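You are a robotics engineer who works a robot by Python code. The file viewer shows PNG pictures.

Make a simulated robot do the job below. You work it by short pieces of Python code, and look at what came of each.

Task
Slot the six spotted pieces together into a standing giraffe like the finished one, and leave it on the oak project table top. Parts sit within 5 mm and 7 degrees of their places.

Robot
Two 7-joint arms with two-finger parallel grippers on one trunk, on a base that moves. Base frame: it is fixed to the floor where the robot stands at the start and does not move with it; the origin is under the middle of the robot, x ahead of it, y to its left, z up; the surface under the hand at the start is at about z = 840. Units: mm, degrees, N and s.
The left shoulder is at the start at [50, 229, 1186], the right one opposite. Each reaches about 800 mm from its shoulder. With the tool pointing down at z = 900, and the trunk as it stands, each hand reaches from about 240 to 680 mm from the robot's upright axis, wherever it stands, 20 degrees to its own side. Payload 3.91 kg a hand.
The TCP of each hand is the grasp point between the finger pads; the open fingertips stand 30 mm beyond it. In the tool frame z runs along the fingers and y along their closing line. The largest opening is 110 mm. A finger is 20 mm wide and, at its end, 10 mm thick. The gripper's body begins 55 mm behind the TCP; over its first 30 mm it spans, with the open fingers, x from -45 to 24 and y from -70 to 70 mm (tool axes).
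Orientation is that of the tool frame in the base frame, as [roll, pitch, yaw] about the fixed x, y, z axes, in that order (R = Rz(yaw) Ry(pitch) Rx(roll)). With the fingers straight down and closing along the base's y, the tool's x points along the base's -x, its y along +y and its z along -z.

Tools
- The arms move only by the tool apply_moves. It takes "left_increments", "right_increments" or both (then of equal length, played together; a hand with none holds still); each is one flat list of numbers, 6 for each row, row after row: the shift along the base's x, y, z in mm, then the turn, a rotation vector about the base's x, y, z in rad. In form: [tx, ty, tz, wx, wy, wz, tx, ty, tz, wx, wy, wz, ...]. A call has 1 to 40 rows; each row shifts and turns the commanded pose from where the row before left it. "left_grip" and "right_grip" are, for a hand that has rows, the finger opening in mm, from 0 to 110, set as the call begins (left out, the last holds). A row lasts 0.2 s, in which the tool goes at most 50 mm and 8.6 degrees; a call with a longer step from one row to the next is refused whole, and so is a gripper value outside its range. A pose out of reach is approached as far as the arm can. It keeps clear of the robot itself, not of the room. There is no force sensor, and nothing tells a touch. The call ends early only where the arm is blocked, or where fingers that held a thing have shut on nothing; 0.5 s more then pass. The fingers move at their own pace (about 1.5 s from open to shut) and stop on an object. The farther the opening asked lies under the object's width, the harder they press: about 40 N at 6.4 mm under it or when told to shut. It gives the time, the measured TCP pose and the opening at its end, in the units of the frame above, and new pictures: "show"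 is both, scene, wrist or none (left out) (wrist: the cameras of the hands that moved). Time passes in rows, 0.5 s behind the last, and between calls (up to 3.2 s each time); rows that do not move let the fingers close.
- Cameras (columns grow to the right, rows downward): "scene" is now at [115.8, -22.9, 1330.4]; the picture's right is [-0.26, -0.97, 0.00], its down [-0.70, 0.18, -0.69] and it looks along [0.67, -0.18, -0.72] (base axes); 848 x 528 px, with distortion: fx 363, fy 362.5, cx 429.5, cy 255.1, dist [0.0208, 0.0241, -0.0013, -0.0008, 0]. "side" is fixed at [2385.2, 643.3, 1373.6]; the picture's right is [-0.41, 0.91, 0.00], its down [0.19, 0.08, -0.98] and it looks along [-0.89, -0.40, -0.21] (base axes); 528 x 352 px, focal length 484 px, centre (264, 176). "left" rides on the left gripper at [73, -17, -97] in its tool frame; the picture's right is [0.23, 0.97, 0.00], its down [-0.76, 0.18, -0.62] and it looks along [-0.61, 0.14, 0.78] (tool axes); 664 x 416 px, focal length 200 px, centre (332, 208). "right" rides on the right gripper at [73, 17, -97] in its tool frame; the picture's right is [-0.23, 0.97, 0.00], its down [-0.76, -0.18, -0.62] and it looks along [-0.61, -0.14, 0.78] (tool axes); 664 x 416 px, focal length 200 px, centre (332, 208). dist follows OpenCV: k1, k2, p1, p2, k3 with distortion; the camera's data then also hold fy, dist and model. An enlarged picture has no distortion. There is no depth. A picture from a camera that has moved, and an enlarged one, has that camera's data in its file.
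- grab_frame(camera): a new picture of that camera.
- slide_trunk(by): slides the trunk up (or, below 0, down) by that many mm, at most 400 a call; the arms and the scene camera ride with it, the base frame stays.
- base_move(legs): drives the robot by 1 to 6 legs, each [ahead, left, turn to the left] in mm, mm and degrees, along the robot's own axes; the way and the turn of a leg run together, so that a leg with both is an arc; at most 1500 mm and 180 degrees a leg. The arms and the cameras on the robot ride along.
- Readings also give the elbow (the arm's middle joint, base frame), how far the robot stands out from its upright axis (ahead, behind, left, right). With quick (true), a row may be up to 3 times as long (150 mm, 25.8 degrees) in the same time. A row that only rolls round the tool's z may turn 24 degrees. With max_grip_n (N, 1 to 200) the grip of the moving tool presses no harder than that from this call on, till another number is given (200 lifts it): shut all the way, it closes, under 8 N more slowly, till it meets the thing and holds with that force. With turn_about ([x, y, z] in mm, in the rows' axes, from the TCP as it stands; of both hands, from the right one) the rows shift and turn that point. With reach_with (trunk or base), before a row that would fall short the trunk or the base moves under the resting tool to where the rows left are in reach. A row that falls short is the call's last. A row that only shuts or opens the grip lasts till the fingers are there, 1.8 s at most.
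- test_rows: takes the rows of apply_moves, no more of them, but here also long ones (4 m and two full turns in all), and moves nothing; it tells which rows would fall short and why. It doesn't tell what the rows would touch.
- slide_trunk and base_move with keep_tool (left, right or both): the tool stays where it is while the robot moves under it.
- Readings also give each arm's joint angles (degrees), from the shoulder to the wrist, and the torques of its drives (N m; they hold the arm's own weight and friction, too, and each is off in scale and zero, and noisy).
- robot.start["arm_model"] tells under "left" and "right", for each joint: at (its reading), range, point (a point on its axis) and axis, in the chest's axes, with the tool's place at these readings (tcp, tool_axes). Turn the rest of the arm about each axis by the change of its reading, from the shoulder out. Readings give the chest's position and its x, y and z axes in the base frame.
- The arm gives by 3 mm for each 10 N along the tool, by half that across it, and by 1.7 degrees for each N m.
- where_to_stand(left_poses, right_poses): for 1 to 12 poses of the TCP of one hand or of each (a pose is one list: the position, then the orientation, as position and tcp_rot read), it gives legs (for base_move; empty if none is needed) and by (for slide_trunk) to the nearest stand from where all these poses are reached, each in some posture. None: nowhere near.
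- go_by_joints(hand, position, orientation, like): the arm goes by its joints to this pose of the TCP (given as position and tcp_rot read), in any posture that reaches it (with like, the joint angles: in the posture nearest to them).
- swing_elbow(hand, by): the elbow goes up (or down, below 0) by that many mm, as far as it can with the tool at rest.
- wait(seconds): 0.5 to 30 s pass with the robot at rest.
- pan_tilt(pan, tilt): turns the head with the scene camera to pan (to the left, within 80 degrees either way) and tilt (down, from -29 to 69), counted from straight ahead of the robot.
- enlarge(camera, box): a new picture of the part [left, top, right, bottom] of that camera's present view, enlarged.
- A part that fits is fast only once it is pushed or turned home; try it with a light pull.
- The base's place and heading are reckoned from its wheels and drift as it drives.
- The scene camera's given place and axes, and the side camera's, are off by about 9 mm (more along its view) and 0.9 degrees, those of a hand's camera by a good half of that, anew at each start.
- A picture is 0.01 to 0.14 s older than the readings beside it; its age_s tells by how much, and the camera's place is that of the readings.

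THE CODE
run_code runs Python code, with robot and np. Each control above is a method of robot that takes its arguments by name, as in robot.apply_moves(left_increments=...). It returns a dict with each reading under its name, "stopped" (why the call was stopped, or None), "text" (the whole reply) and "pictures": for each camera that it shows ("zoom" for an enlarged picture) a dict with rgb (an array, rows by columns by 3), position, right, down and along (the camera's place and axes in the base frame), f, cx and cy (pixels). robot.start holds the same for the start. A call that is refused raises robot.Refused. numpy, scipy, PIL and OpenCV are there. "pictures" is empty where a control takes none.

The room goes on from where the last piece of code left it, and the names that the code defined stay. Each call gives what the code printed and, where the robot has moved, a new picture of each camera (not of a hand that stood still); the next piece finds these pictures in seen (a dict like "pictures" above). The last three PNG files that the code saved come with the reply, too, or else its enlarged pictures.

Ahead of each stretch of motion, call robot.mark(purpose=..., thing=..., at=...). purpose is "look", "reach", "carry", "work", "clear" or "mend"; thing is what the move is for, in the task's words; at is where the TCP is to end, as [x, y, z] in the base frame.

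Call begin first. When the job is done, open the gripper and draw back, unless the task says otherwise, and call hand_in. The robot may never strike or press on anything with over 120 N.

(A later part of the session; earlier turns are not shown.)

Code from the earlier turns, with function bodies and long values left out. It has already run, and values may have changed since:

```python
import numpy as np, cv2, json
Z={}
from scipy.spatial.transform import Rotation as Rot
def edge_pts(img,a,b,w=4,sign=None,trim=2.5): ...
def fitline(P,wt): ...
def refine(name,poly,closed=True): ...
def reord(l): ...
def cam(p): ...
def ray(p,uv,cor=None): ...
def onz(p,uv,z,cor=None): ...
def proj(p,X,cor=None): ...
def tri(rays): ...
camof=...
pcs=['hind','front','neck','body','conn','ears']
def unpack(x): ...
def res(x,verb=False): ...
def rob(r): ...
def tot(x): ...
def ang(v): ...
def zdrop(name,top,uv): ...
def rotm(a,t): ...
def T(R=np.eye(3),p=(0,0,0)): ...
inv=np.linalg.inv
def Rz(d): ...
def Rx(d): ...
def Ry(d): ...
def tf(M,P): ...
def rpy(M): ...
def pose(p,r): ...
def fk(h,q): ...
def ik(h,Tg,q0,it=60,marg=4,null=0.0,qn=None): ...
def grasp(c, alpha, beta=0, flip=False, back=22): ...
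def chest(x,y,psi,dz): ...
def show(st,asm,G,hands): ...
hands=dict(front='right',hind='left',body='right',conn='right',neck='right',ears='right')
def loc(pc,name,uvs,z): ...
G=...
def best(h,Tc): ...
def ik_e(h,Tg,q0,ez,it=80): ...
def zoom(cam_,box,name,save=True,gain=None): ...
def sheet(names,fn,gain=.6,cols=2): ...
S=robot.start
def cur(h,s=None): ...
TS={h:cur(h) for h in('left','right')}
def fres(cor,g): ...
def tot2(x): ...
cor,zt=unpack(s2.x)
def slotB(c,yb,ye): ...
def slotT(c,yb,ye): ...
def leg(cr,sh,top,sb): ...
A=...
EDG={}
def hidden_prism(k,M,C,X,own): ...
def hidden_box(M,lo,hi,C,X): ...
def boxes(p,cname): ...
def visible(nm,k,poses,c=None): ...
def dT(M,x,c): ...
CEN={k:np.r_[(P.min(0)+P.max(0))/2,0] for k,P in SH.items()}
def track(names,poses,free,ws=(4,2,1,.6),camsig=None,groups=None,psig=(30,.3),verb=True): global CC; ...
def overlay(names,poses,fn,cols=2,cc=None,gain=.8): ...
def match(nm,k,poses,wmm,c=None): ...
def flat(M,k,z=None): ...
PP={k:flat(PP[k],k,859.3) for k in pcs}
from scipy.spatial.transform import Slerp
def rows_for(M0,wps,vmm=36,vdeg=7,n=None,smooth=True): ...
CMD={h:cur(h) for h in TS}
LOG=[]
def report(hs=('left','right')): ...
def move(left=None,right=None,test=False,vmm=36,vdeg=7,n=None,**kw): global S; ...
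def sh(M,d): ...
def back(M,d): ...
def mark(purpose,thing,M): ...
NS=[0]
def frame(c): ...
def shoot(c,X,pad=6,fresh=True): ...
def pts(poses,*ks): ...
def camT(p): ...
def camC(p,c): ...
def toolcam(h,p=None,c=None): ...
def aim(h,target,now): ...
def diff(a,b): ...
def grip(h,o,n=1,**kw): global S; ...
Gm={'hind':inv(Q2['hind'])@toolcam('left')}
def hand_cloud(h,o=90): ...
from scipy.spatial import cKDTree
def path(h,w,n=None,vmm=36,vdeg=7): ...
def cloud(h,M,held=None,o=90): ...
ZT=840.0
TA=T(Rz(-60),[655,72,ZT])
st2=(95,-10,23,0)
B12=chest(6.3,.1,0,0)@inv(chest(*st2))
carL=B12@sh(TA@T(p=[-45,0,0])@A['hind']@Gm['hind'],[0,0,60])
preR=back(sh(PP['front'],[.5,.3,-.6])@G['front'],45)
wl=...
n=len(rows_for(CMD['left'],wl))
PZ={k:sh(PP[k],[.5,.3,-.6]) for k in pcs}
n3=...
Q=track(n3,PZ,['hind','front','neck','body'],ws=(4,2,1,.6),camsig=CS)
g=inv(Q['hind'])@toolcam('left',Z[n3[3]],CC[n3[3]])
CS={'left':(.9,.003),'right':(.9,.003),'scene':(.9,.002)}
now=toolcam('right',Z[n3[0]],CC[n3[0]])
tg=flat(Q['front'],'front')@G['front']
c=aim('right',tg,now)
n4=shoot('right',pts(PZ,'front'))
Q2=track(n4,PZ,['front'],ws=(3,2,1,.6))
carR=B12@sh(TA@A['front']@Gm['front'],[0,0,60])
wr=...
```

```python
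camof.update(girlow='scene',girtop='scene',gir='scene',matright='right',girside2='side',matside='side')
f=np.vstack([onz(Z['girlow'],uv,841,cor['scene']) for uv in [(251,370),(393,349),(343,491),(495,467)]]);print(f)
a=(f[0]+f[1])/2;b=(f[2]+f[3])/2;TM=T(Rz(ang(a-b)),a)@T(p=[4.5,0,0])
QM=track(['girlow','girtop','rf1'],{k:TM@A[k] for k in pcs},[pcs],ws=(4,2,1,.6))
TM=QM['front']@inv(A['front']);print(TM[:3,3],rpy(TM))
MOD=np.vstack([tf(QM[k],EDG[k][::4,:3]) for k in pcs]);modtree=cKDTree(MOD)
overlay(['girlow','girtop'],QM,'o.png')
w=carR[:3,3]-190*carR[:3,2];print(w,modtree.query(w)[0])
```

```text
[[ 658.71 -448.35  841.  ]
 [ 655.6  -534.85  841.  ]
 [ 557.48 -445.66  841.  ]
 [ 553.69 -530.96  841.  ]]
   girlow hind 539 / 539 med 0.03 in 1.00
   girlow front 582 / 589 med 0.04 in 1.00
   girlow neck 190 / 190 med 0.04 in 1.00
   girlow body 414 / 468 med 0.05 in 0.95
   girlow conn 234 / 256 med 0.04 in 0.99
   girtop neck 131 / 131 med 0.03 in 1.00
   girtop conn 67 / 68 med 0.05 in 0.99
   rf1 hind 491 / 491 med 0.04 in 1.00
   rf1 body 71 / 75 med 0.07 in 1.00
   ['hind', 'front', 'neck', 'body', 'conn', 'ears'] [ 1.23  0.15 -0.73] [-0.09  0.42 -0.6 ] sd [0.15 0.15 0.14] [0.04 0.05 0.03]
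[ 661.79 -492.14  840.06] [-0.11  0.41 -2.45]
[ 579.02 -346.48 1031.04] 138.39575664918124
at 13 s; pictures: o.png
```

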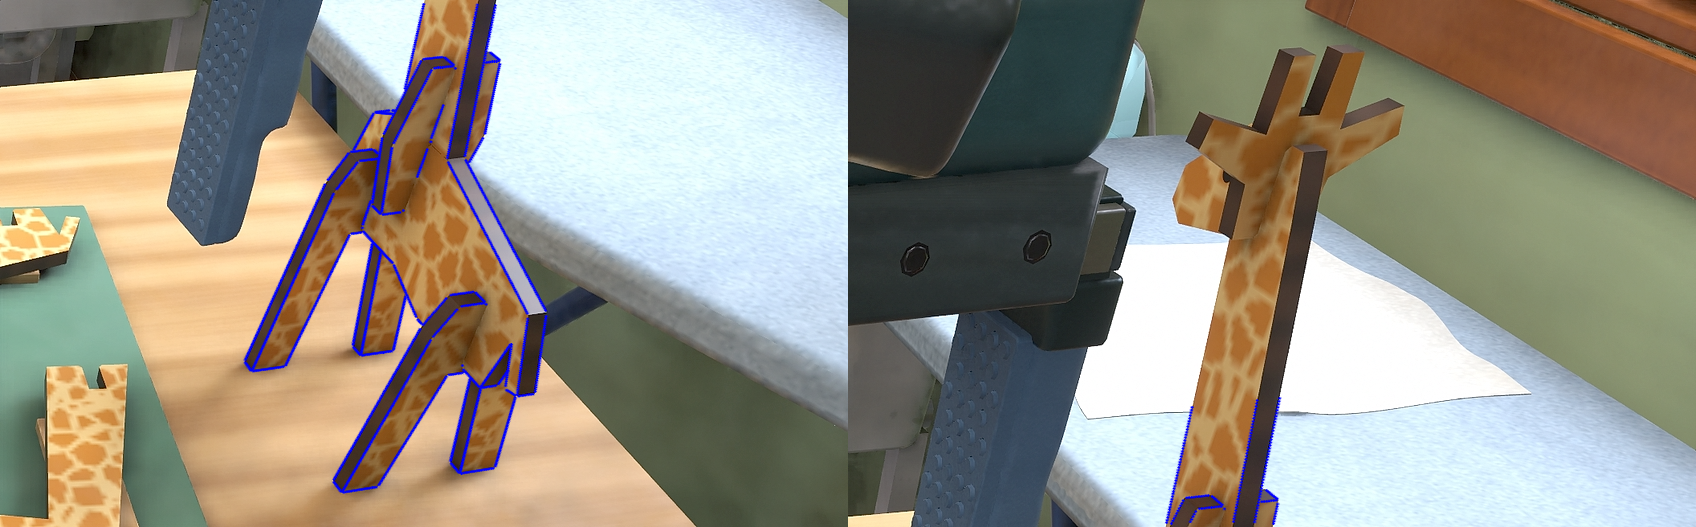

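```python
def boxes(p,cname):
    B=[]
    for h in('left','right'):
        M,o=p.get('hands',{h:(TS[h],110) for h in TS})[h];o=o/2;sy=19 if h=='right' else -19
        B+=[(M,(-11,o-1,-60),(11,o+11,31)),(M,(-11,-o-11,-60),(11,-o+1,31)),(M,(-11,o,-60),(11,o+16,2)),(M,(-11,-o-16,-60),(11,-o,2)),(M,(-22,-60,-85),(24,60,-53)),(M,(-45,-62,-125),(24,62,-75))]
        if h!=cname:B+=[(M,(56,sy-22,-128),(102,sy+22,-82)),(M,(20,min(0,sy)-6,-150),(90,max(0,sy)+6,-115)),(M,(-38,-38,-230),(38,38,-125))]
    return B
mark('carry','front legs',TA@A['front']@Gm['front'])
move(right=wr)
Cb=T(Rz(S['robot x, y, heading'][2]),[*S['robot x, y, heading'][:2],0])
S=robot.base_move(legs=[[85.5,-27.7,23]]);LOG.append(S)
Ca=T(Rz(S['robot x, y, heading'][2]),[*S['robot x, y, heading'][:2],0])
for h in CMD:CMD[h]=Ca@inv(Cb)@CMD[h]
report();print(S['text'])
```

```text
t 16.9 stopped None chest [-0.3, -0.2, 1184.2] base [6.3, 0.1, -0.0]
right [556.4, -164.7, 979.0] [-178.2, -75.0, 94.9] open 65.4 q [60.8, 35.2, -60.4, 52.7, -40.1, 83.3, -93.3] elb [287.3, -395.1, 1065.7] tq [15.9, 1.32, 4.81, 0.23, 0.79, 0.31, -0.19] err [-0.14 -0.2  -2.24] [ 0.19  0.15 -0.31]
t 18.7 stopped None chest [91.2, -9.3, 1184.9] base [89.6, -13.8, 23.1]
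left [571.9, 223.9, 972.2] [178.6, -74.4, -58.7] open 66.0 q [50.7, 32.4, -57.6, 80.9, -56.8, 48.0, -71.6] elb [186.1, 445.5, 1024.1] tq [13.85, 1.12, 5.08, 4.11, 0.67, -0.38, -0.05] err [7.52 7.88 1.8 ] [0.07 0.06 0.02]
right [667.7, 59.0, 978.4] [-178.5, -75.0, 118.8] open 65.4 q [60.8, 35.2, -60.4, 52.7, -40.2, 83.3, -93.4] elb [509.0, -260.2, 1066.2] tq [15.77, 1.58, 4.65, 0.24, 0.76, 0.33, -0.15] err [ 7.4   8.33 -2.84] [0.15 0.15 0.2 ]
clock: 18.7
left_position: [571.9, 223.9, 972.2]
left_tcp_rot: [178.6, -74.4, -58.7]
left_opening: 66.0
left_joint angles: [50.7, 32.4, -57.6, 80.9, -56.8, 48.0, -71.6]
left_joint torques: [13.85, 1.12, 5.08, 4.11, 0.67, -0.38, -0.05]
left_elbow: [186.1, 445.5, 1024.1]
right_position: [667.7, 59.0, 978.4]
right_tcp_rot: [-178.5, -75.0, 118.8]
right_opening: 65.4
right_joint angles: [60.8, 35.2, -60.4, 52.7, -40.2, 83.3, -93.4]
right_joint torques: [15.77, 1.58, 4.65, 0.24, 0.76, 0.33, -0.15]
right_elbow: [509.0, -260.2, 1066.2]
trunk travel left (down, up): [-405.0, 98.0]
robot x, y, heading: [89.6, -13.8, 23.1]
stands out: [626.0, 295.0, 455.0, 463.0]
chest position: [91.2, -9.3, 1184.9]
chest axes: [[0.919, 0.3943, -0.0003], [-0.3943, 0.919, 0.0], [0.0002, 0.0001, 1.0]]
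head pan, tilt: [-14.9, 46.0]
at 19 s; pictures: scene, right, left, side
```

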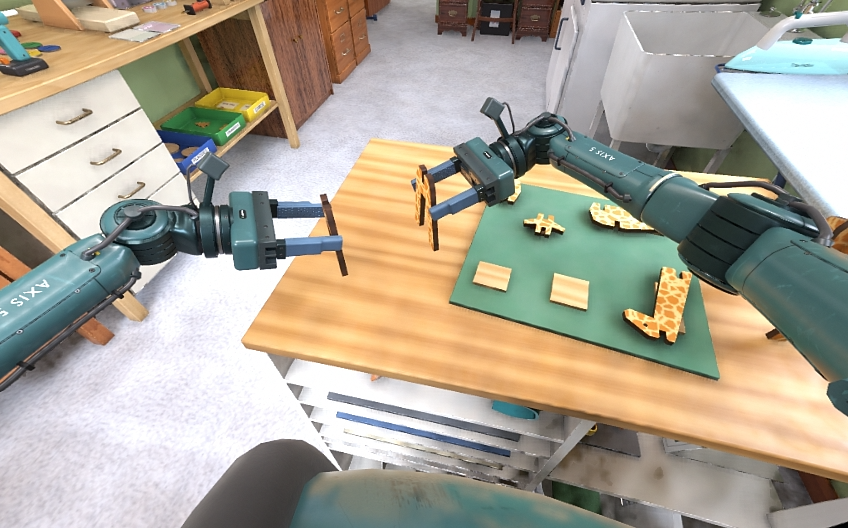

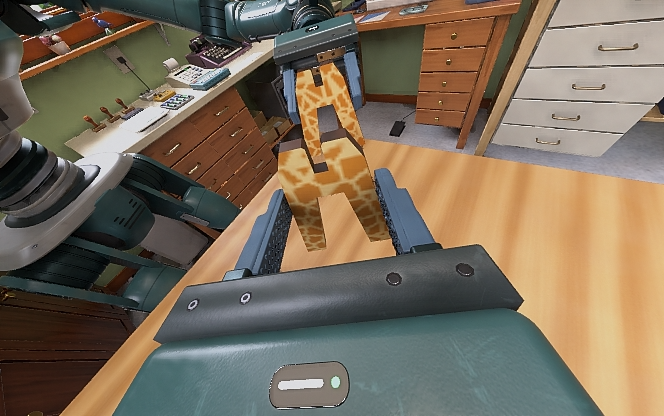

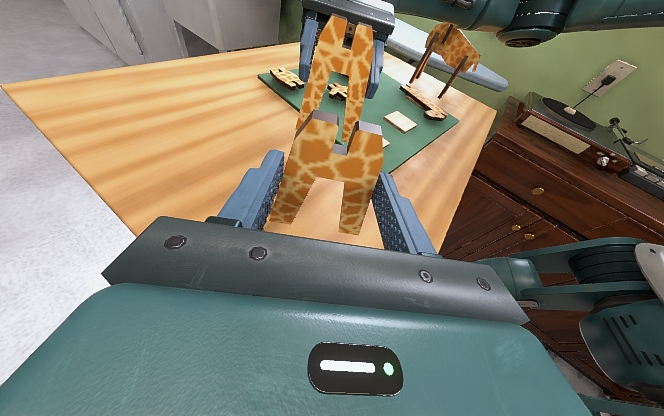

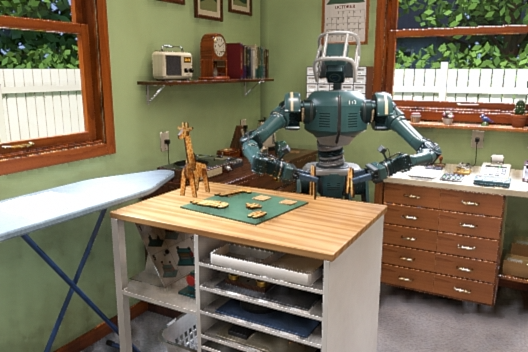

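```python
def chestT(s):
    R=np.array(s['chest axes']).T;u,_,vt=np.linalg.svd(R);return T(u@vt,s['chest position'])
D=chestT(LOG[-1])@inv(chestT(LOG[-2]));CMD['left']=D@carL;CMD['right']=D@carR;report()
matp=['neck','body','ears','conn']
PZ={k:PP[k].copy() for k in matp};PZ['hind']=toolcam('left')@inv(Gm['hind']);PZ['front']=toolcam('right')@inv(Gm['front'])
n5=shoot('scene',pts(PZ,'neck'),12)+shoot('scene',pts(PZ,'ears','body'),12)+shoot('scene',pts(PZ,'front'))+shoot('scene',pts(PZ,'hind'))+shoot('left',pts(PZ,'hind'))+shoot('left',pts(PZ,'front'))+shoot('left',pts(PZ,'conn','ears'))+shoot('left',pts(PZ,'neck'))+shoot('right',pts(PZ,'front'))+shoot('right',pts(PZ,'hind'))
Q=track(n5[:2],PZ,[matp],ws=(15,8,4,2,1),psig=(30,.03))
Q=track(n5,Q,[matp,'front','hind'],ws=(4,2,1,.6),camsig=CS)
for k in pcs:print(k,tf(Q[k],CEN[k]),rpy(Q[k]))
for k,h,i in(('hind','left',4),('front','right',8)):
    t=toolcam(h,Z[n5[i]],CC[n5[i]]);print(k,diff(inv(Q[k])@t,Gm[k]),diff(t,cur(h)))
overlay(n5,Q,'o.png',cc=CC,cols=3)
```

```text
t 18.7 stopped None chest [91.2, -9.3, 1184.9] base [89.6, -13.8, 23.1]
left [571.9, 223.9, 972.2] [178.6, -74.4, -58.7] open 66.0 q [50.7, 32.4, -57.6, 80.9, -56.8, 48.0, -71.6] elb [186.1, 445.5, 1024.1] tq [13.85, 1.12, 5.08, 4.11, 0.67, -0.38, -0.05] err [ 0.49 -0.48  1.18] [ 0.08  0.05 -0.1 ]
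right [667.7, 59.0, 978.4] [-178.5, -75.0, 118.8] open 65.4 q [60.8, 35.2, -60.4, 52.7, -40.2, 83.3, -93.4] elb [509.0, -260.2, 1066.2] tq [15.77, 1.58, 4.65, 0.24, 0.76, 0.33, -0.15] err [ 0.01 -0.23 -3.47] [0.16 0.14 0.07]
   scene17 neck 599 / 723 med 0.04 in 0.96
   scene18 neck 126 / 131 med 0.06 in 0.97
   scene18 body 389 / 725 med 0.06 in 0.98
   scene18 ears 320 / 335 med 0.06 in 0.97
   ['neck', 'body', 'ears', 'conn'] [3.31 4.61 0.84] [-0.25  0.22  0.54] sd [0.17 0.11 0.16] [0.04 0.04 0.03]
   scene17 neck 586 / 723 med 0.04 in 0.98
   scene18 neck 124 / 131 med 0.08 in 0.99
   scene18 body 387 / 725 med 0.06 in 0.98
   scene18 ears 319 / 335 med 0.07 in 0.97
   scene19 front 632 / 707 med 0.03 in 0.98
   scene20 hind 421 / 469 med 0.03 in 0.96
   left21 neck 127 / 178 med 0.12 in 0.99
   left21 front 79 / 83 med 0.07 in 1.00
   left21 hind 381 / 392 med 0.03 in 0.99
   left22 neck 511 / 655 med 0.18 in 0.95
   left22 body 8 / 25 med 0.04 in 1.00
   left22 ears 260 / 284 med 0.18 in 0.99
   left22 conn 284 / 356 med 0.19 in 0.97
   left22 front 331 / 346 med 0.06 in 0.99
   left22 hind 145 / 153 med 0.03 in 0.99
   left23 body 25 / 25 med 0.02 in 1.00
   left23 ears 254 / 285 med 0.07 in 1.00
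   left23 conn 296 / 356 med 0.11 in 0.82
   left23 front 155 / 166 med 0.03 in 0.99
   left23 hind 16 / 21 med 0.01 in 1.00
   left24 neck 540 / 663 med 0.08 in 0.97
   left24 hind 20 / 21 med 0.04 in 1.00
   right25 front 422 / 439 med 0.02 in 1.00
   right25 hind 39 / 44 med 0.04 in 1.00
   right26 front 134 / 136 med 0.02 in 1.00
   right26 hind 253 / 262 med 0.04 in 0.99
   ['neck', 'body', 'ears', 'conn'] [1.96 0.96 0.62] [ 0.11 -0.12 -0.08] sd [0.76 0.71 0.76] [0.08 0.08 0.07]
   ['front'] [ 0.25  1.72 -0.5 ] [-0.38 -0.12 -0.11] sd [0.58 0.61 0.56] [0.08 0.09 0.1 ]
   ['hind'] [-1.9  -2.39 -0.02] [ 0.17  0.35 -0.04] sd [0.59 0.6  0.55] [0.09 0.09 0.1 ]
   ('left', 18.7) [ 2.31 -1.22  1.09] [-0.3   0.23 -0.1 ] sd [0.58 0.57 0.59] [0.08 0.08 0.07]
   ('right', 18.7) [ 0.88 -1.9   0.98] [-0.33  0.07  0.23] sd [0.58 0.58 0.61] [0.08 0.08 0.08]
   ('scene', 18.7) [-0.14 -0.52  1.14] [ 0.16 -0.04  0.11] sd [0.66 0.66 0.58] [0.07 0.07 0.08]
hind [583.28 204.75 956.43] [  89.55   -0.24 -149.83]
front [657.86  76.95 960.38] [89.67  0.27 30.11]
neck [ 598.08 -296.78  861.26] [ 0.07  0.16 78.45]
body [ 791.24 -307.75  860.95] [ 0.07  0.16 79.04]
conn [850.56 -69.9  860.24] [ 0.07  0.16 78.48]
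ears [ 752.59 -134.87  860.58] [ 0.07  0.16 78.48]
hind (array([ 0.01, -0.05, -0.08]), array([ 0.06, -0.08,  0.04])) (array([0.16, 0.36, 0.77]), array([ 0.13,  0.38, -0.03]))
front (array([-0.02,  0.03,  0.06]), array([ 0.02, -0.03, -0.01])) (array([ 1.05, -0.47,  1.37]), array([-0.56, -0.06, -0.22]))
at 19 s; pictures: none, as the robot has not moved
```

```python
MAP={k:flat(Q[k],k,860.6) for k in matp};ZT=841.1
Dm=MAP['neck']@inv(PP['neck']);MOD=tf(Dm,MOD);modtree=cKDTree(MOD);TM=Dm@TM
CS={'left':(1.3,.004),'right':(1.3,.004),'scene':(1.0,.002)}
TA=T(Rz(-60),[657,80,ZT])
tl=sh(TA@A['hind']@Gm['hind'],[0,0,6]);tr=sh(TA@A['front']@Gm['front'],[0,0,6])
biasR=Rot.from_rotvec(np.radians([.3,0,.1])).as_matrix();biasL=Rot.from_rotvec(np.radians([-.15,-.35,0])).as_matrix()
tr[:3,:3]=biasR@tr[:3,:3];tl[:3,:3]=biasL@tl[:3,:3]
mark('carry','front and hind legs',TA@A['front']@Gm['front'])
move(left=tl,right=tr,vmm=22)
def look_legs(PZ,held=('hind','front'),show=True):
    PZ=dict(PZ);PZ.update({k:MAP[k] for k in matp})
    for k in held:PZ[k]=toolcam(hands[k])@inv(Gm[k])
    n=shoot('scene',pts(PZ,'front'))+shoot('scene',pts(PZ,'hind'))+shoot('left',pts(PZ,'hind'))+shoot('left',pts(PZ,'front'))+shoot('right',pts(PZ,'front'))+shoot('right',pts(PZ,'hind'))+shoot('scene',pts(PZ,'neck'))+shoot('scene',pts(PZ,'ears','body'))+shoot('left',pts(PZ,'conn','ears'))+shoot('left',pts(PZ,'neck'))
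    Q=track(n,PZ,['front','hind'],ws=(4,2,1,.6),camsig=CS,groups=pcs,verb=False)
    for k in('front','hind'):
        M=inv(TA)@Q[k]@inv(T(A[k][:3,:3]));print(k,'foot in assembly frame',M[:3,3],rpy(M))
    M=inv(Q['front']@inv(A['front']))@Q['hind']@inv(A['hind']);print('hind slot vs front',tf(M,[-102,0,100])-[-102,0,100],rpy(M))
    if show:overlay(n[:6],Q,'o%d.png'%NS[0],cc=CC)
    return Q,n
Q,n6=look_legs(Q)
```

```text
t 20.4 stopped None chest [91.3, -9.4, 1184.9] base [90.0, -13.8, 23.2]
left [593.8, 187.0, 919.4] [-179.8, -74.6, -60.2] open 66.0 q [47.8, 23.3, -58.7, 71.2, -58.0, 46.3, -79.0] elb [210.6, 407.2, 996.8] tq [13.28, 0.27, 4.16, 4.56, 0.58, -0.32, -0.05] err [-0.88 -1.02  1.9 ] [ 0.26 -0.06  0.16]
right [668.2, 63.0, 926.2] [-178.5, -75.0, 118.9] open 65.4 q [58.1, 30.3, -60.9, 43.3, -41.4, 85.2, -100.8] elb [505.1, -233.4, 1048.7] tq [15.83, 1.76, 3.94, 0.51, 0.74, 0.35, -0.16] err [ 0.38  1.52 -2.14] [-0.15  0.15  0.3 ]
front foot in assembly frame [0.41 0.63 4.83] [-0.17 -0.29  0.14]
hind foot in assembly frame [-101.06   -0.16    8.91] [0.36 0.27 0.09]
hind slot vs front [ 1.53 -1.48  4.59] [ 0.53  0.56 -0.05]
at 20 s; pictures: scene, right, left, side, o36.png
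```

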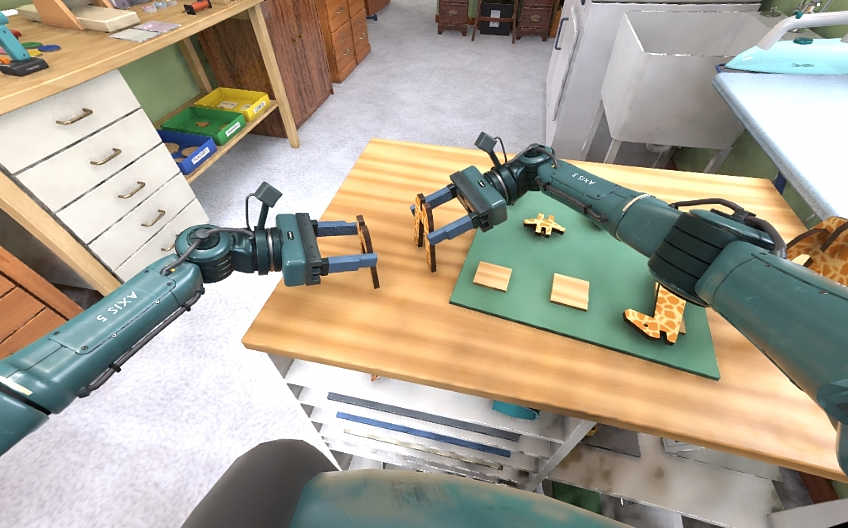

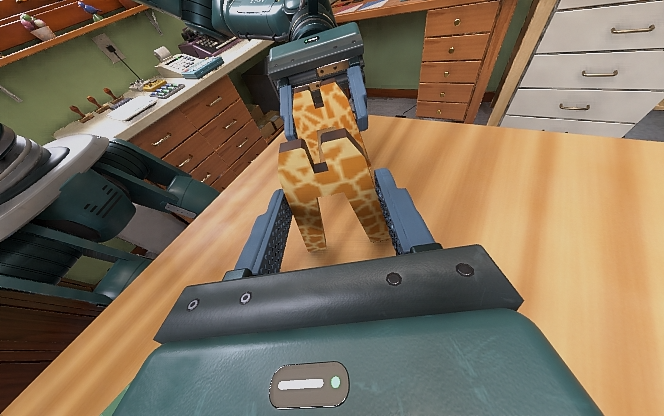

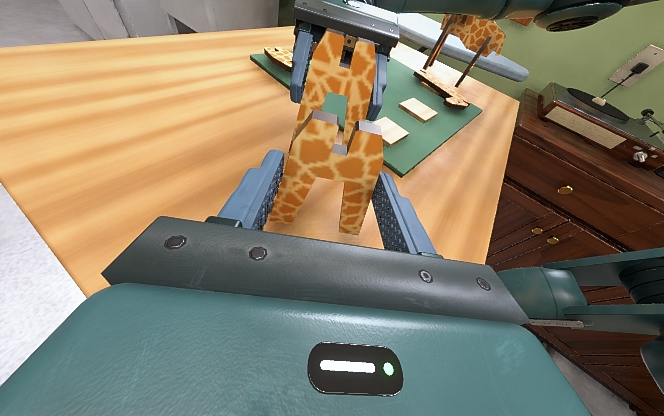

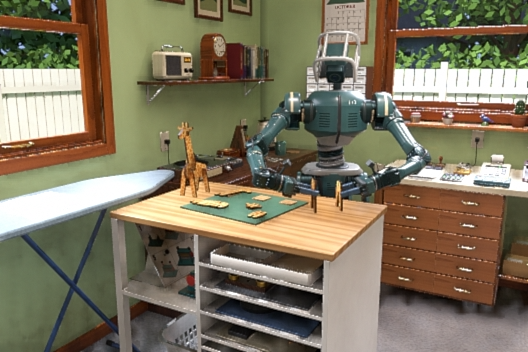

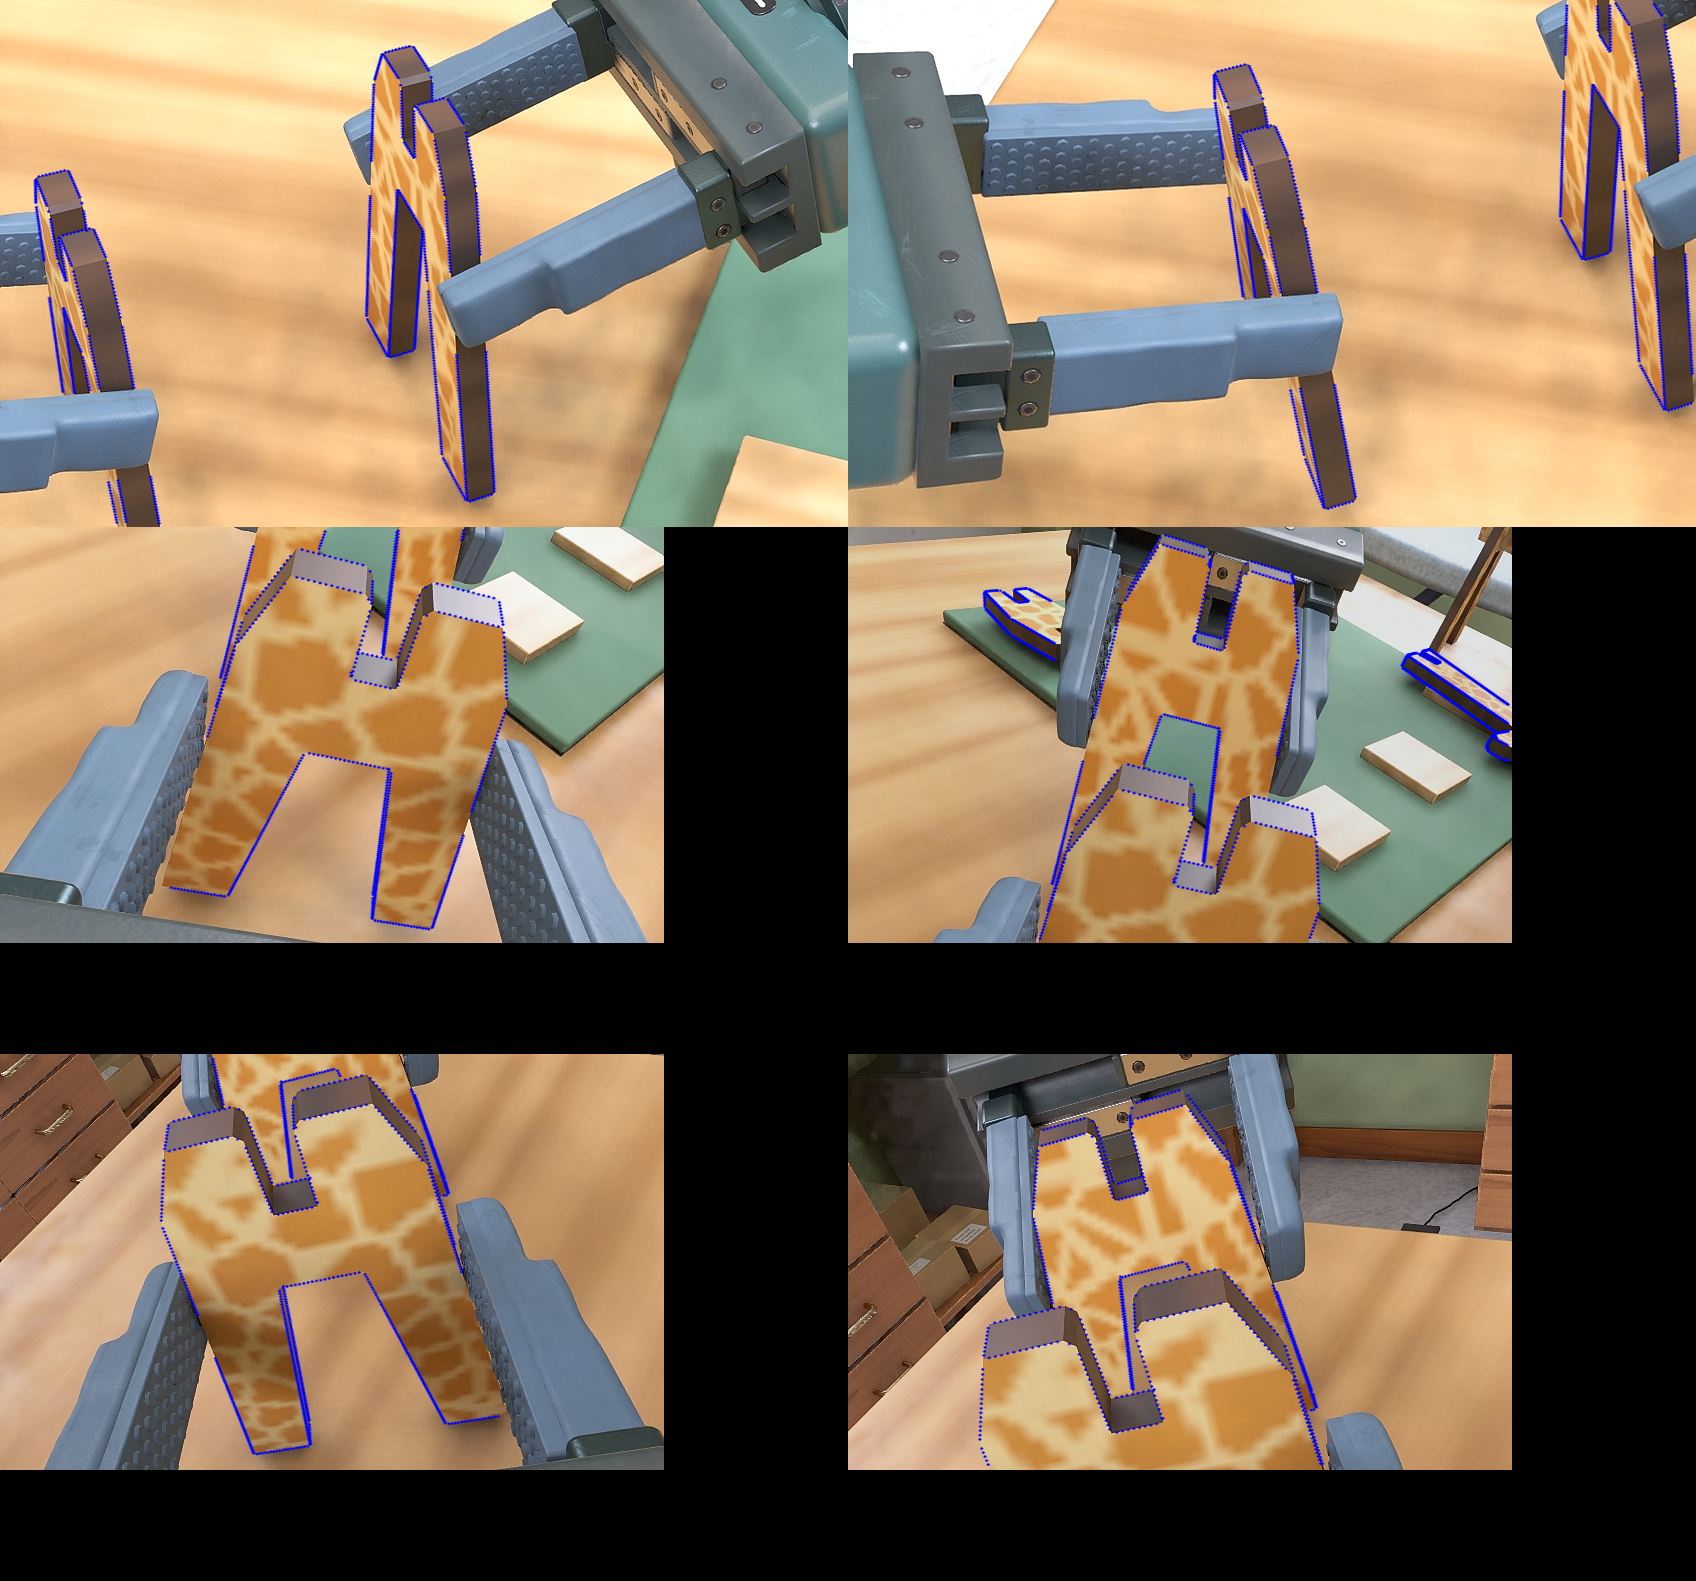

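```python
def fix(h,k,now,target): return aim(h,target@Gm[k],now@Gm[k])
move(left=fix('left','hind',Q['hind'],sh(TA@A['hind'],[0,0,2.5])),right=fix('right','front',Q['front'],sh(TA@A['front'],[0,0,-.9])),n=4)
Q,n6=look_legs(Q)
```

```text
t 21.6 stopped None chest [91.0, -9.5, 1185.0] base [90.0, -13.8, 23.2]
left [594.3, 189.5, 913.9] [178.0, -74.8, -58.1] open 66.0 q [47.2, 22.9, -58.2, 69.8, -57.3, 47.2, -80.3] elb [209.4, 404.3, 993.2] tq [13.34, -0.48, 4.13, 4.35, 0.63, -0.27, -0.14] err [-0.29  0.06  2.91] [0.21 0.16 0.23]
right [667.7, 61.3, 920.1] [-179.1, -75.6, 119.3] open 65.4 q [57.8, 29.5, -60.6, 41.3, -41.1, 86.1, -102.2] elb [502.2, -233.4, 1044.3] tq [14.19, 1.4, 2.24, -0.23, 0.0, 0.13, -0.22] err [ 0.68  0.29 -2.41] [0.11 0.3  0.26]
front foot in assembly frame [0.51 0.89 0.13] [-0.01  0.4   0.06]
hind foot in assembly frame [-103.03    0.27    2.82] [-0.24  0.06  0.08]
hind slot vs front [-2.15 -0.11  1.96] [-0.23 -0.34  0.02]
at 22 s; pictures: scene, right, left, side, o46.png
```

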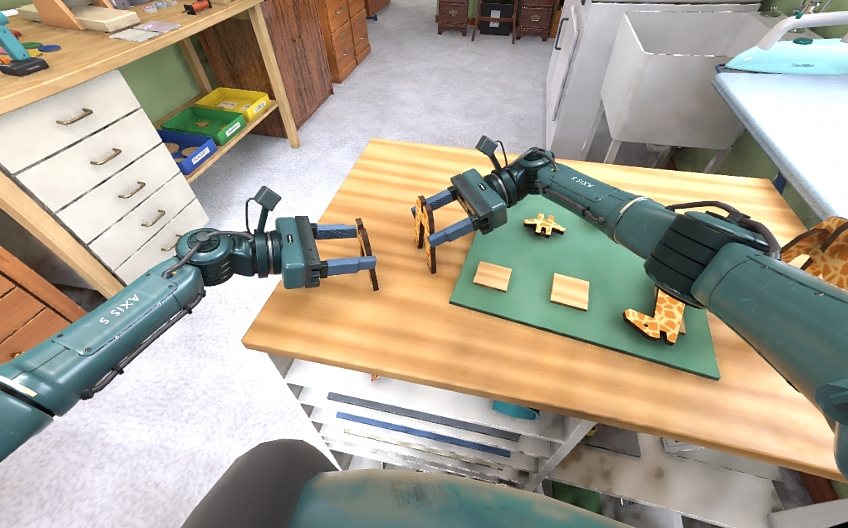

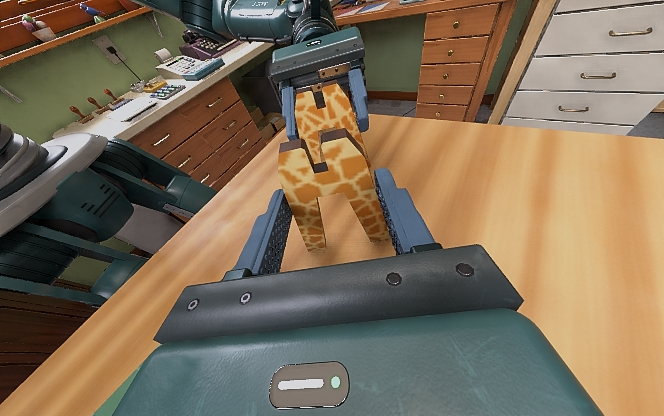

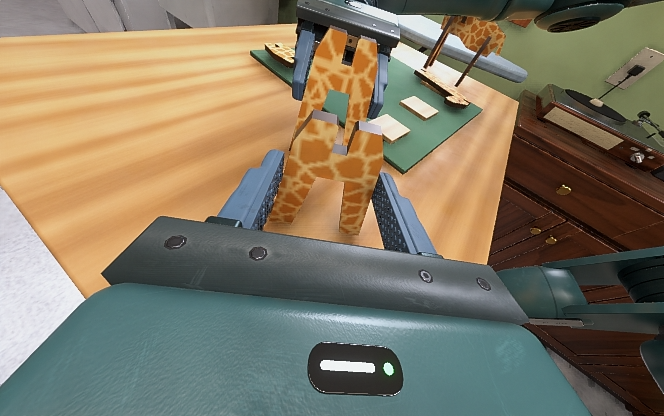

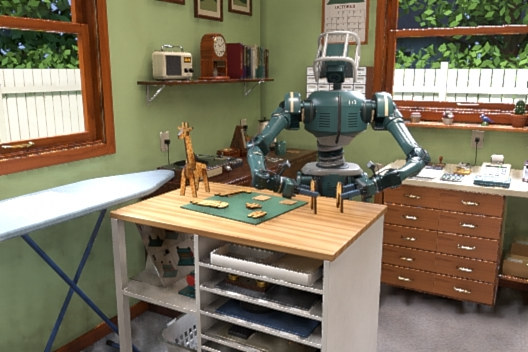

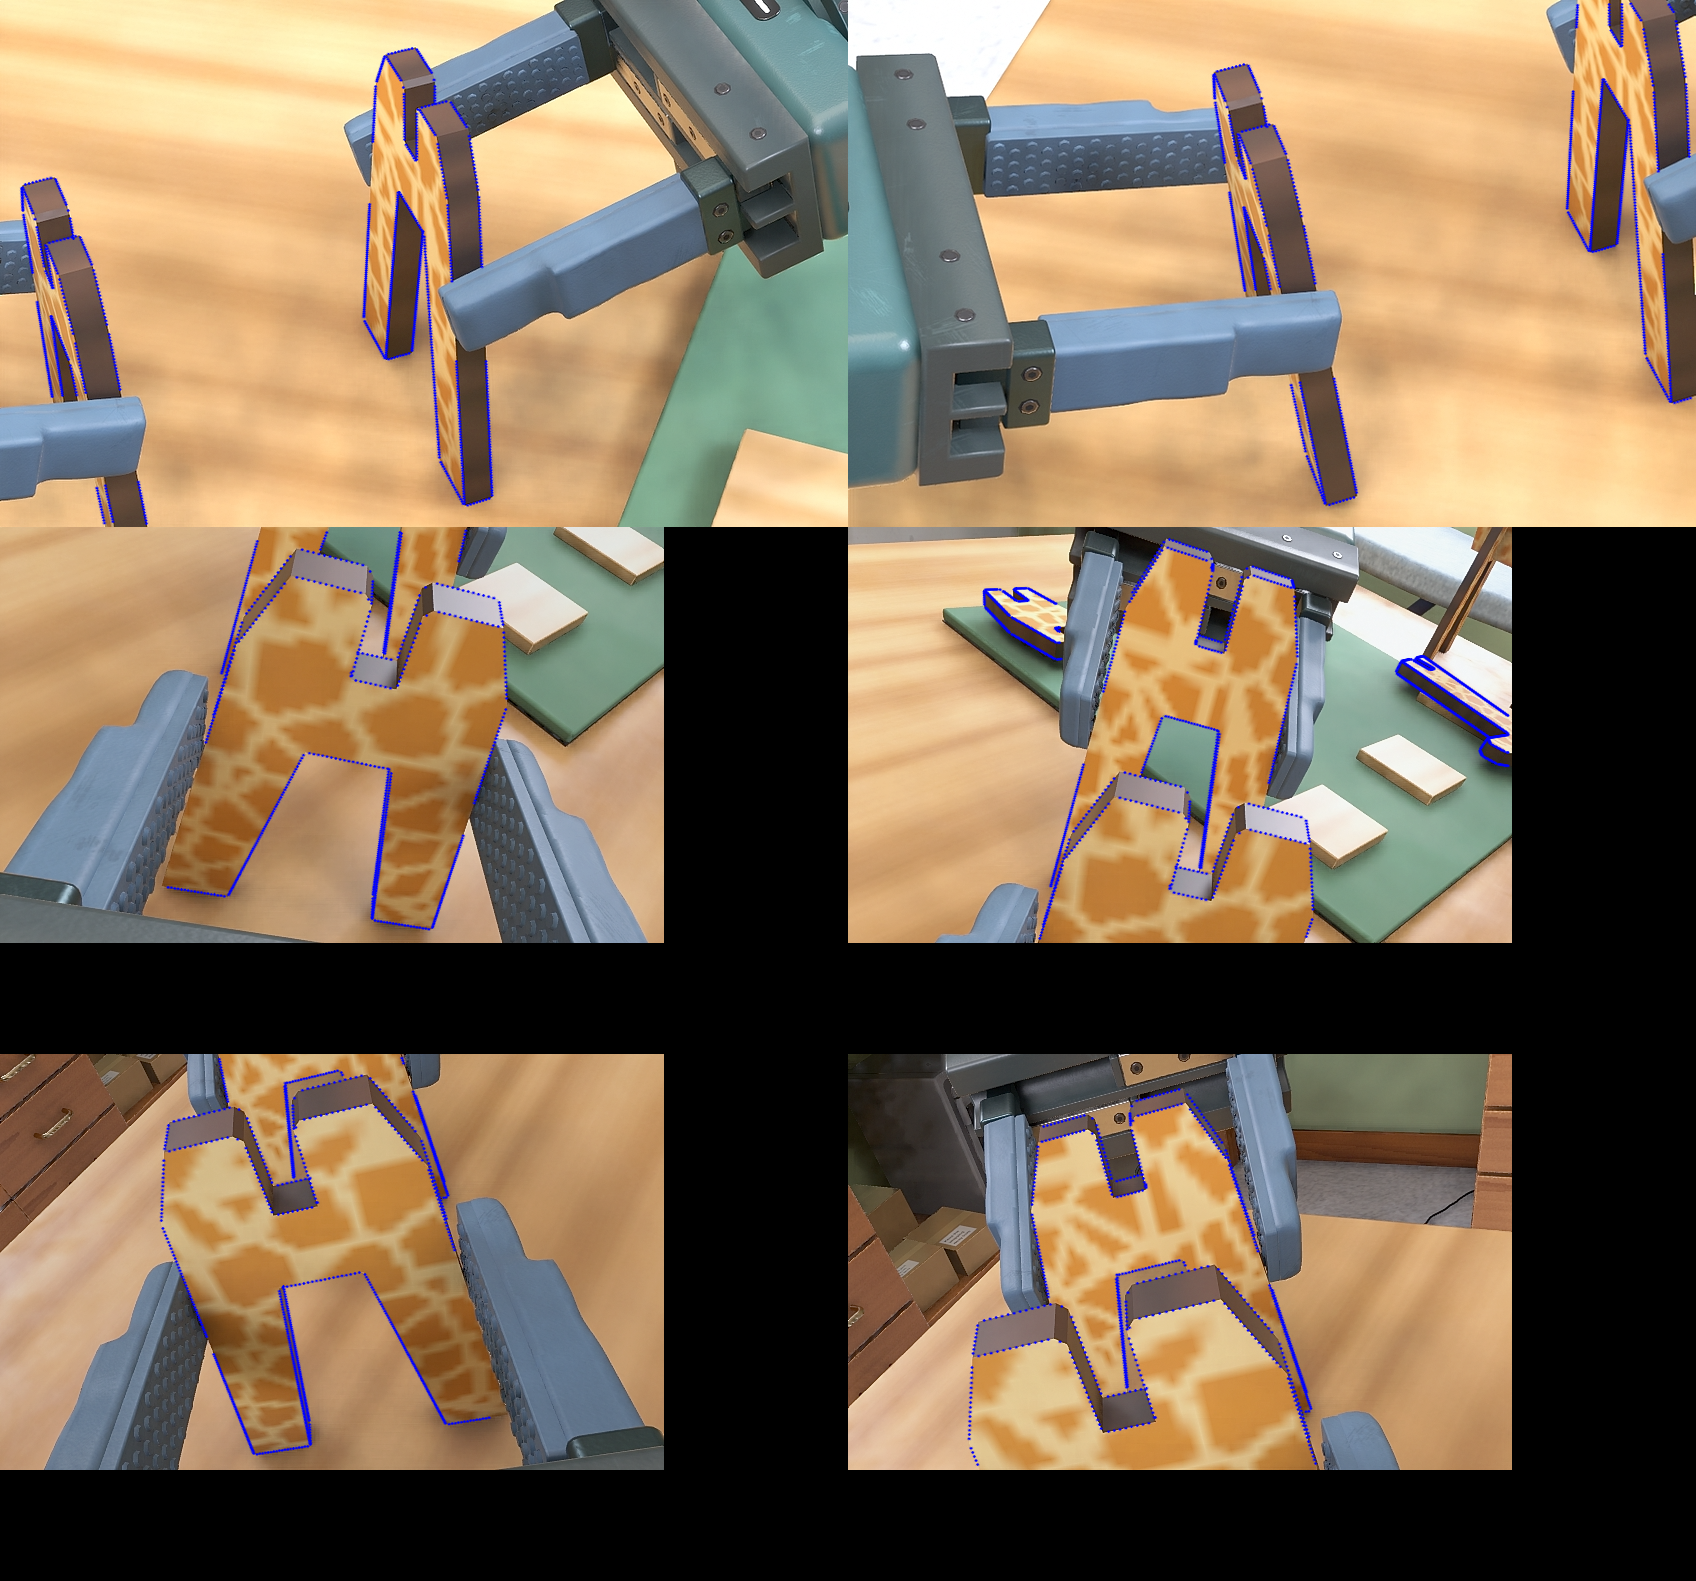

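```python
mark('clear','front legs',back(CMD['right'],45))
grip('right',88)
Q,n6=look_legs(Q,held=('hind',),show=False)
G['body']=grasp((-62.7,3.3),0,beta=20.1-90,back=22)
preB=back(MAP['body']@G['body'],45)
def lerp(a,b,u,d=(0,0,0)): return T(Slerp([0,1],Rot.from_matrix([a[:3,:3],b[:3,:3]]))(u).as_matrix(),a[:3,3]*(1-u)+b[:3,3]*u+np.array(d,float))
w0=back(CMD['right'],45);wr=[w0,lerp(w0,preB,.5,[0,0,25]),preB]
def armsim(h,Ms,ez=None):
    q=np.array(S[h+'_joint angles']);C=chestT(S);out=[]
    for M in Ms:
        q,e=ik(h,inv(C)@M,q);P=tf(C,fk(h,q)[1]);seg=np.vstack([np.linspace(P[1],P[3],12),np.linspace(P[3],P[5],12)])
        out.append((q.copy(),e,P[3],seg))
    return out
Ms=path('right',wr)
for M,(q,e,el,seg) in zip(Ms,armsim('right',Ms)):
    Y=cloud('right',M);print(M[:3,3].round(),q.round(),round(e,3),el.round(),'minz',round(Y[:,2].min()),'model',round(modtree.query(Y)[0].min()),round(modtree.query(seg)[0].min()))
move(right=wr,test=True)
```

```text
t 22.4 stopped None chest [91.3, -9.4, 1184.9] base [90.0, -13.8, 23.2]
right [668.1, 61.7, 920.7] [-179.0, -75.6, 119.3] open 87.6 q [57.7, 29.4, -60.6, 41.2, -41.2, 86.1, -102.4] elb [502.9, -232.5, 1041.9] tq [16.27, 2.26, 3.76, 0.65, 0.69, 0.37, -0.17] err [ 1.08  0.69 -1.81] [0.1  0.33 0.36]
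front foot in assembly frame [0.47 0.84 0.2 ] [-0.03 -0.02  0.07]
hind foot in assembly frame [-102.94    0.04    2.41] [-0.25  0.05  0.08]
hind slot vs front [-1.29 -0.28  2.23] [-0.23  0.07  0.01]
[667.  61. 923.] [  57.   30.  -61.   43.  -41.   85. -102.] 0.0 [ 502. -237. 1044.] minz 894 model 301 253
[673.  50. 926.] [  58.   31.  -60.   42.  -41.   87. -102.] 0.001 [ 504. -239. 1048.] minz 897 model 293 253
[683.  31. 931.] [  59.   32.  -60.   38.  -41.   90. -103.] 0.0 [ 506. -241. 1054.] minz 902 model 278 253
[694.   4. 936.] [  61.   35.  -61.   40.  -43.   91. -101.] 0.0 [ 508. -258. 1064.] minz 912 model 259 242
[704. -25. 940.] [ 62.  40. -63.  44. -46.  89. -98.] 0.0 [ 508. -280. 1077.] minz 917 model 243 227
[713. -53. 944.] [ 65.  44. -65.  47. -50.  89. -95.] 0.0 [ 507. -299. 1091.] minz 917 model 227 209
[721. -82. 948.] [ 67.  47. -67.  49. -54.  89. -93.] 0.0 [ 505. -313. 1103.] minz 918 model 200 190
[ 730. -110.  951.] [ 69.  50. -69.  50. -58.  89. -91.] 0.0 [ 503. -325. 1116.] minz 920 model 178 175
[ 739. -139.  953.] [ 72.  52. -71.  51. -63.  89. -90.] 0.0 [ 501. -334. 1126.] minz 920 model 161 162
[ 748. -167.  951.] [ 74.  53. -73.  50. -67.  89. -89.] 0.0 [ 500. -341. 1134.] minz 917 model 149 152
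[ 757. -196.  947.] [ 75.  54. -76.  50. -72.  89. -88.] 0.0 [ 498. -346. 1140.] minz 912 model 140 144
[ 766. -224.  942.] [ 77.  55. -78.  49. -77.  88. -88.] 0.0 [ 497. -349. 1145.] minz 908 model 134 137
[ 775. -253.  937.] [ 78.  56. -80.  48. -82.  87. -88.] 0.0 [ 496. -351. 1148.] minz 904 model 129 131
[ 783. -279.  933.] [ 79.  56. -82.  47. -87.  85. -87.] 0.0 [ 496. -353. 1151.] minz 901 model 126 127
[ 789. -299.  929.] [ 79.  56. -84.  46. -91.  84. -86.] 0.0 [ 496. -353. 1152.] minz 899 model 123 124
[ 793. -310.  928.] [ 79.  56. -84.  45. -92.  84. -87.] 0.001 [ 497. -352. 1152.] minz 898 model 116 121
15 rows every row is in reach
at 22 s; pictures: scene, right, side, 234_zoom.png, 236_zoom.png, 238_zoom.png
```

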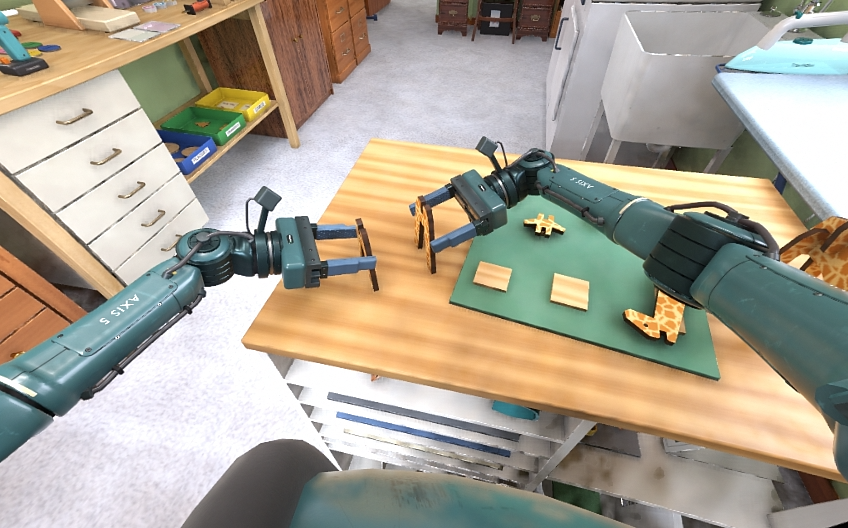

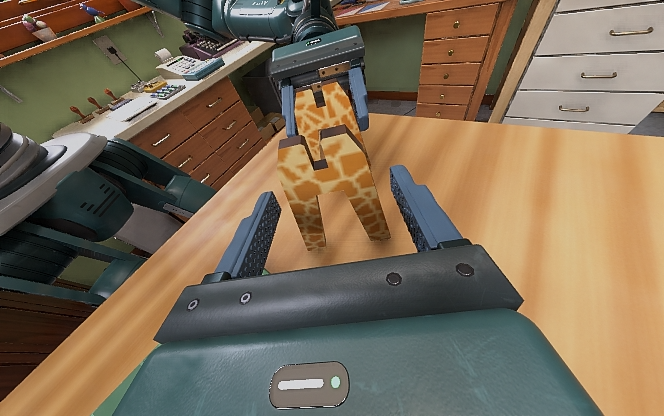

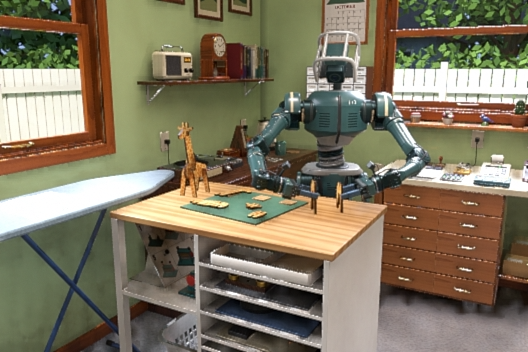

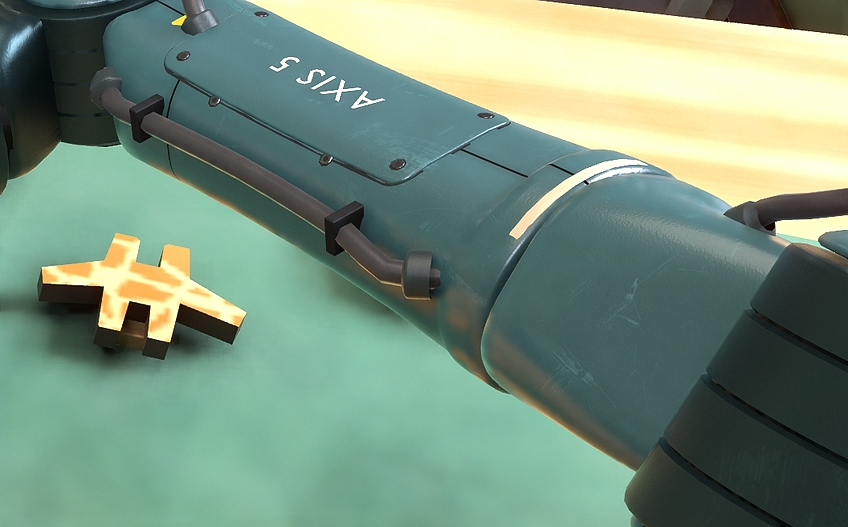

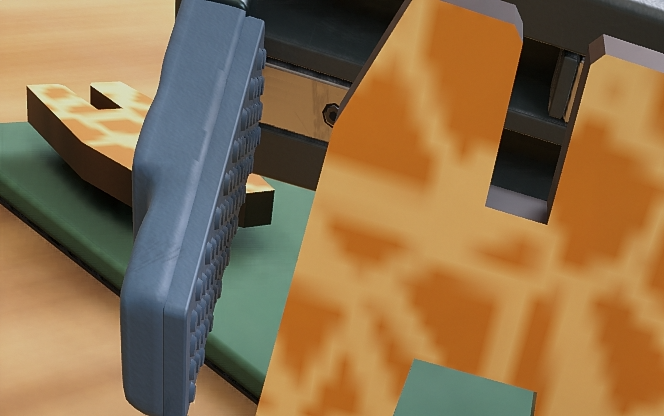

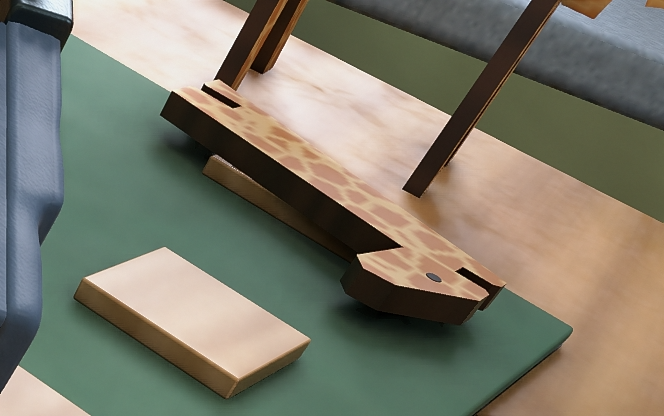

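```python
M=Q['front']@inv(A['front']);TA=T(Rz(ang(M[:3,0])),M[:3,3]);ZT=M[2,3]
mark('reach','body',MAP['body']@G['body'])
move(left=fix('left','hind',Q['hind'],sh(TA@A['hind'],[0,0,-.6])),right=wr)
Q,n6=look_legs(Q,held=('hind',),show=False)
PZ=dict(Q)
n7=shoot('right',pts(PZ,'body'))
Qb=track(n7,PZ,['body'],ws=(5,3,2,1,.6));print(tf(Qb['body'],CEN['body']),rpy(Qb['body']),diff(Qb['body'],MAP['body']))
overlay(n7+n6[:3],Qb,'o%d.png'%NS[0])
```

```text
t 25.8 stopped None chest [91.3, -9.5, 1184.6] base [90.0, -13.8, 23.2]
left [596.9, 187.5, 910.3] [179.5, -75.2, -59.5] open 66.0 q [47.1, 22.2, -57.9, 68.9, -57.3, 47.2, -81.2] elb [213.2, 401.9, 993.8] tq [12.77, -0.07, 4.19, 4.16, 0.49, -0.31, -0.11] err [ 1.32 -0.96  2.13] [-0.02 -0.13  0.29]
right [791.3, -310.8, 926.3] [-179.9, -0.4, 99.4] open 87.6 q [79.3, 56.1, -84.6, 44.6, -91.3, 83.4, -87.7] elb [495.9, -354.5, 1151.8] tq [14.25, 1.14, 3.94, -1.58, -0.04, -0.03, -0.18] err [-1.28 -1.06 -1.3 ] [0.38 0.16 0.26]
front foot in assembly frame [ 0.06 -0.18 -0.22] [-0.04  0.    0.02]
hind foot in assembly frame [-100.6     1.3    -0.05] [ 0.14 -0.09  0.06]
hind slot vs front [1.17 1.18 0.17] [ 0.18 -0.09  0.04]
   right65 body 549 / 583 med 0.04 in 0.99
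   ['body'] [-1.33 -0.58 -0.14] [ 0.45  0.28 -0.12] sd [0.05 0.06 0.18] [0.16 0.51 0.07]
[ 789.9  -308.33  860.46] [ 0.36 -0.39 78.92] (array([-1.2 , -0.62,  0.24]), array([ 0.45,  0.28, -0.12]))
at 26 s; pictures: scene, right, side, o65.png
```

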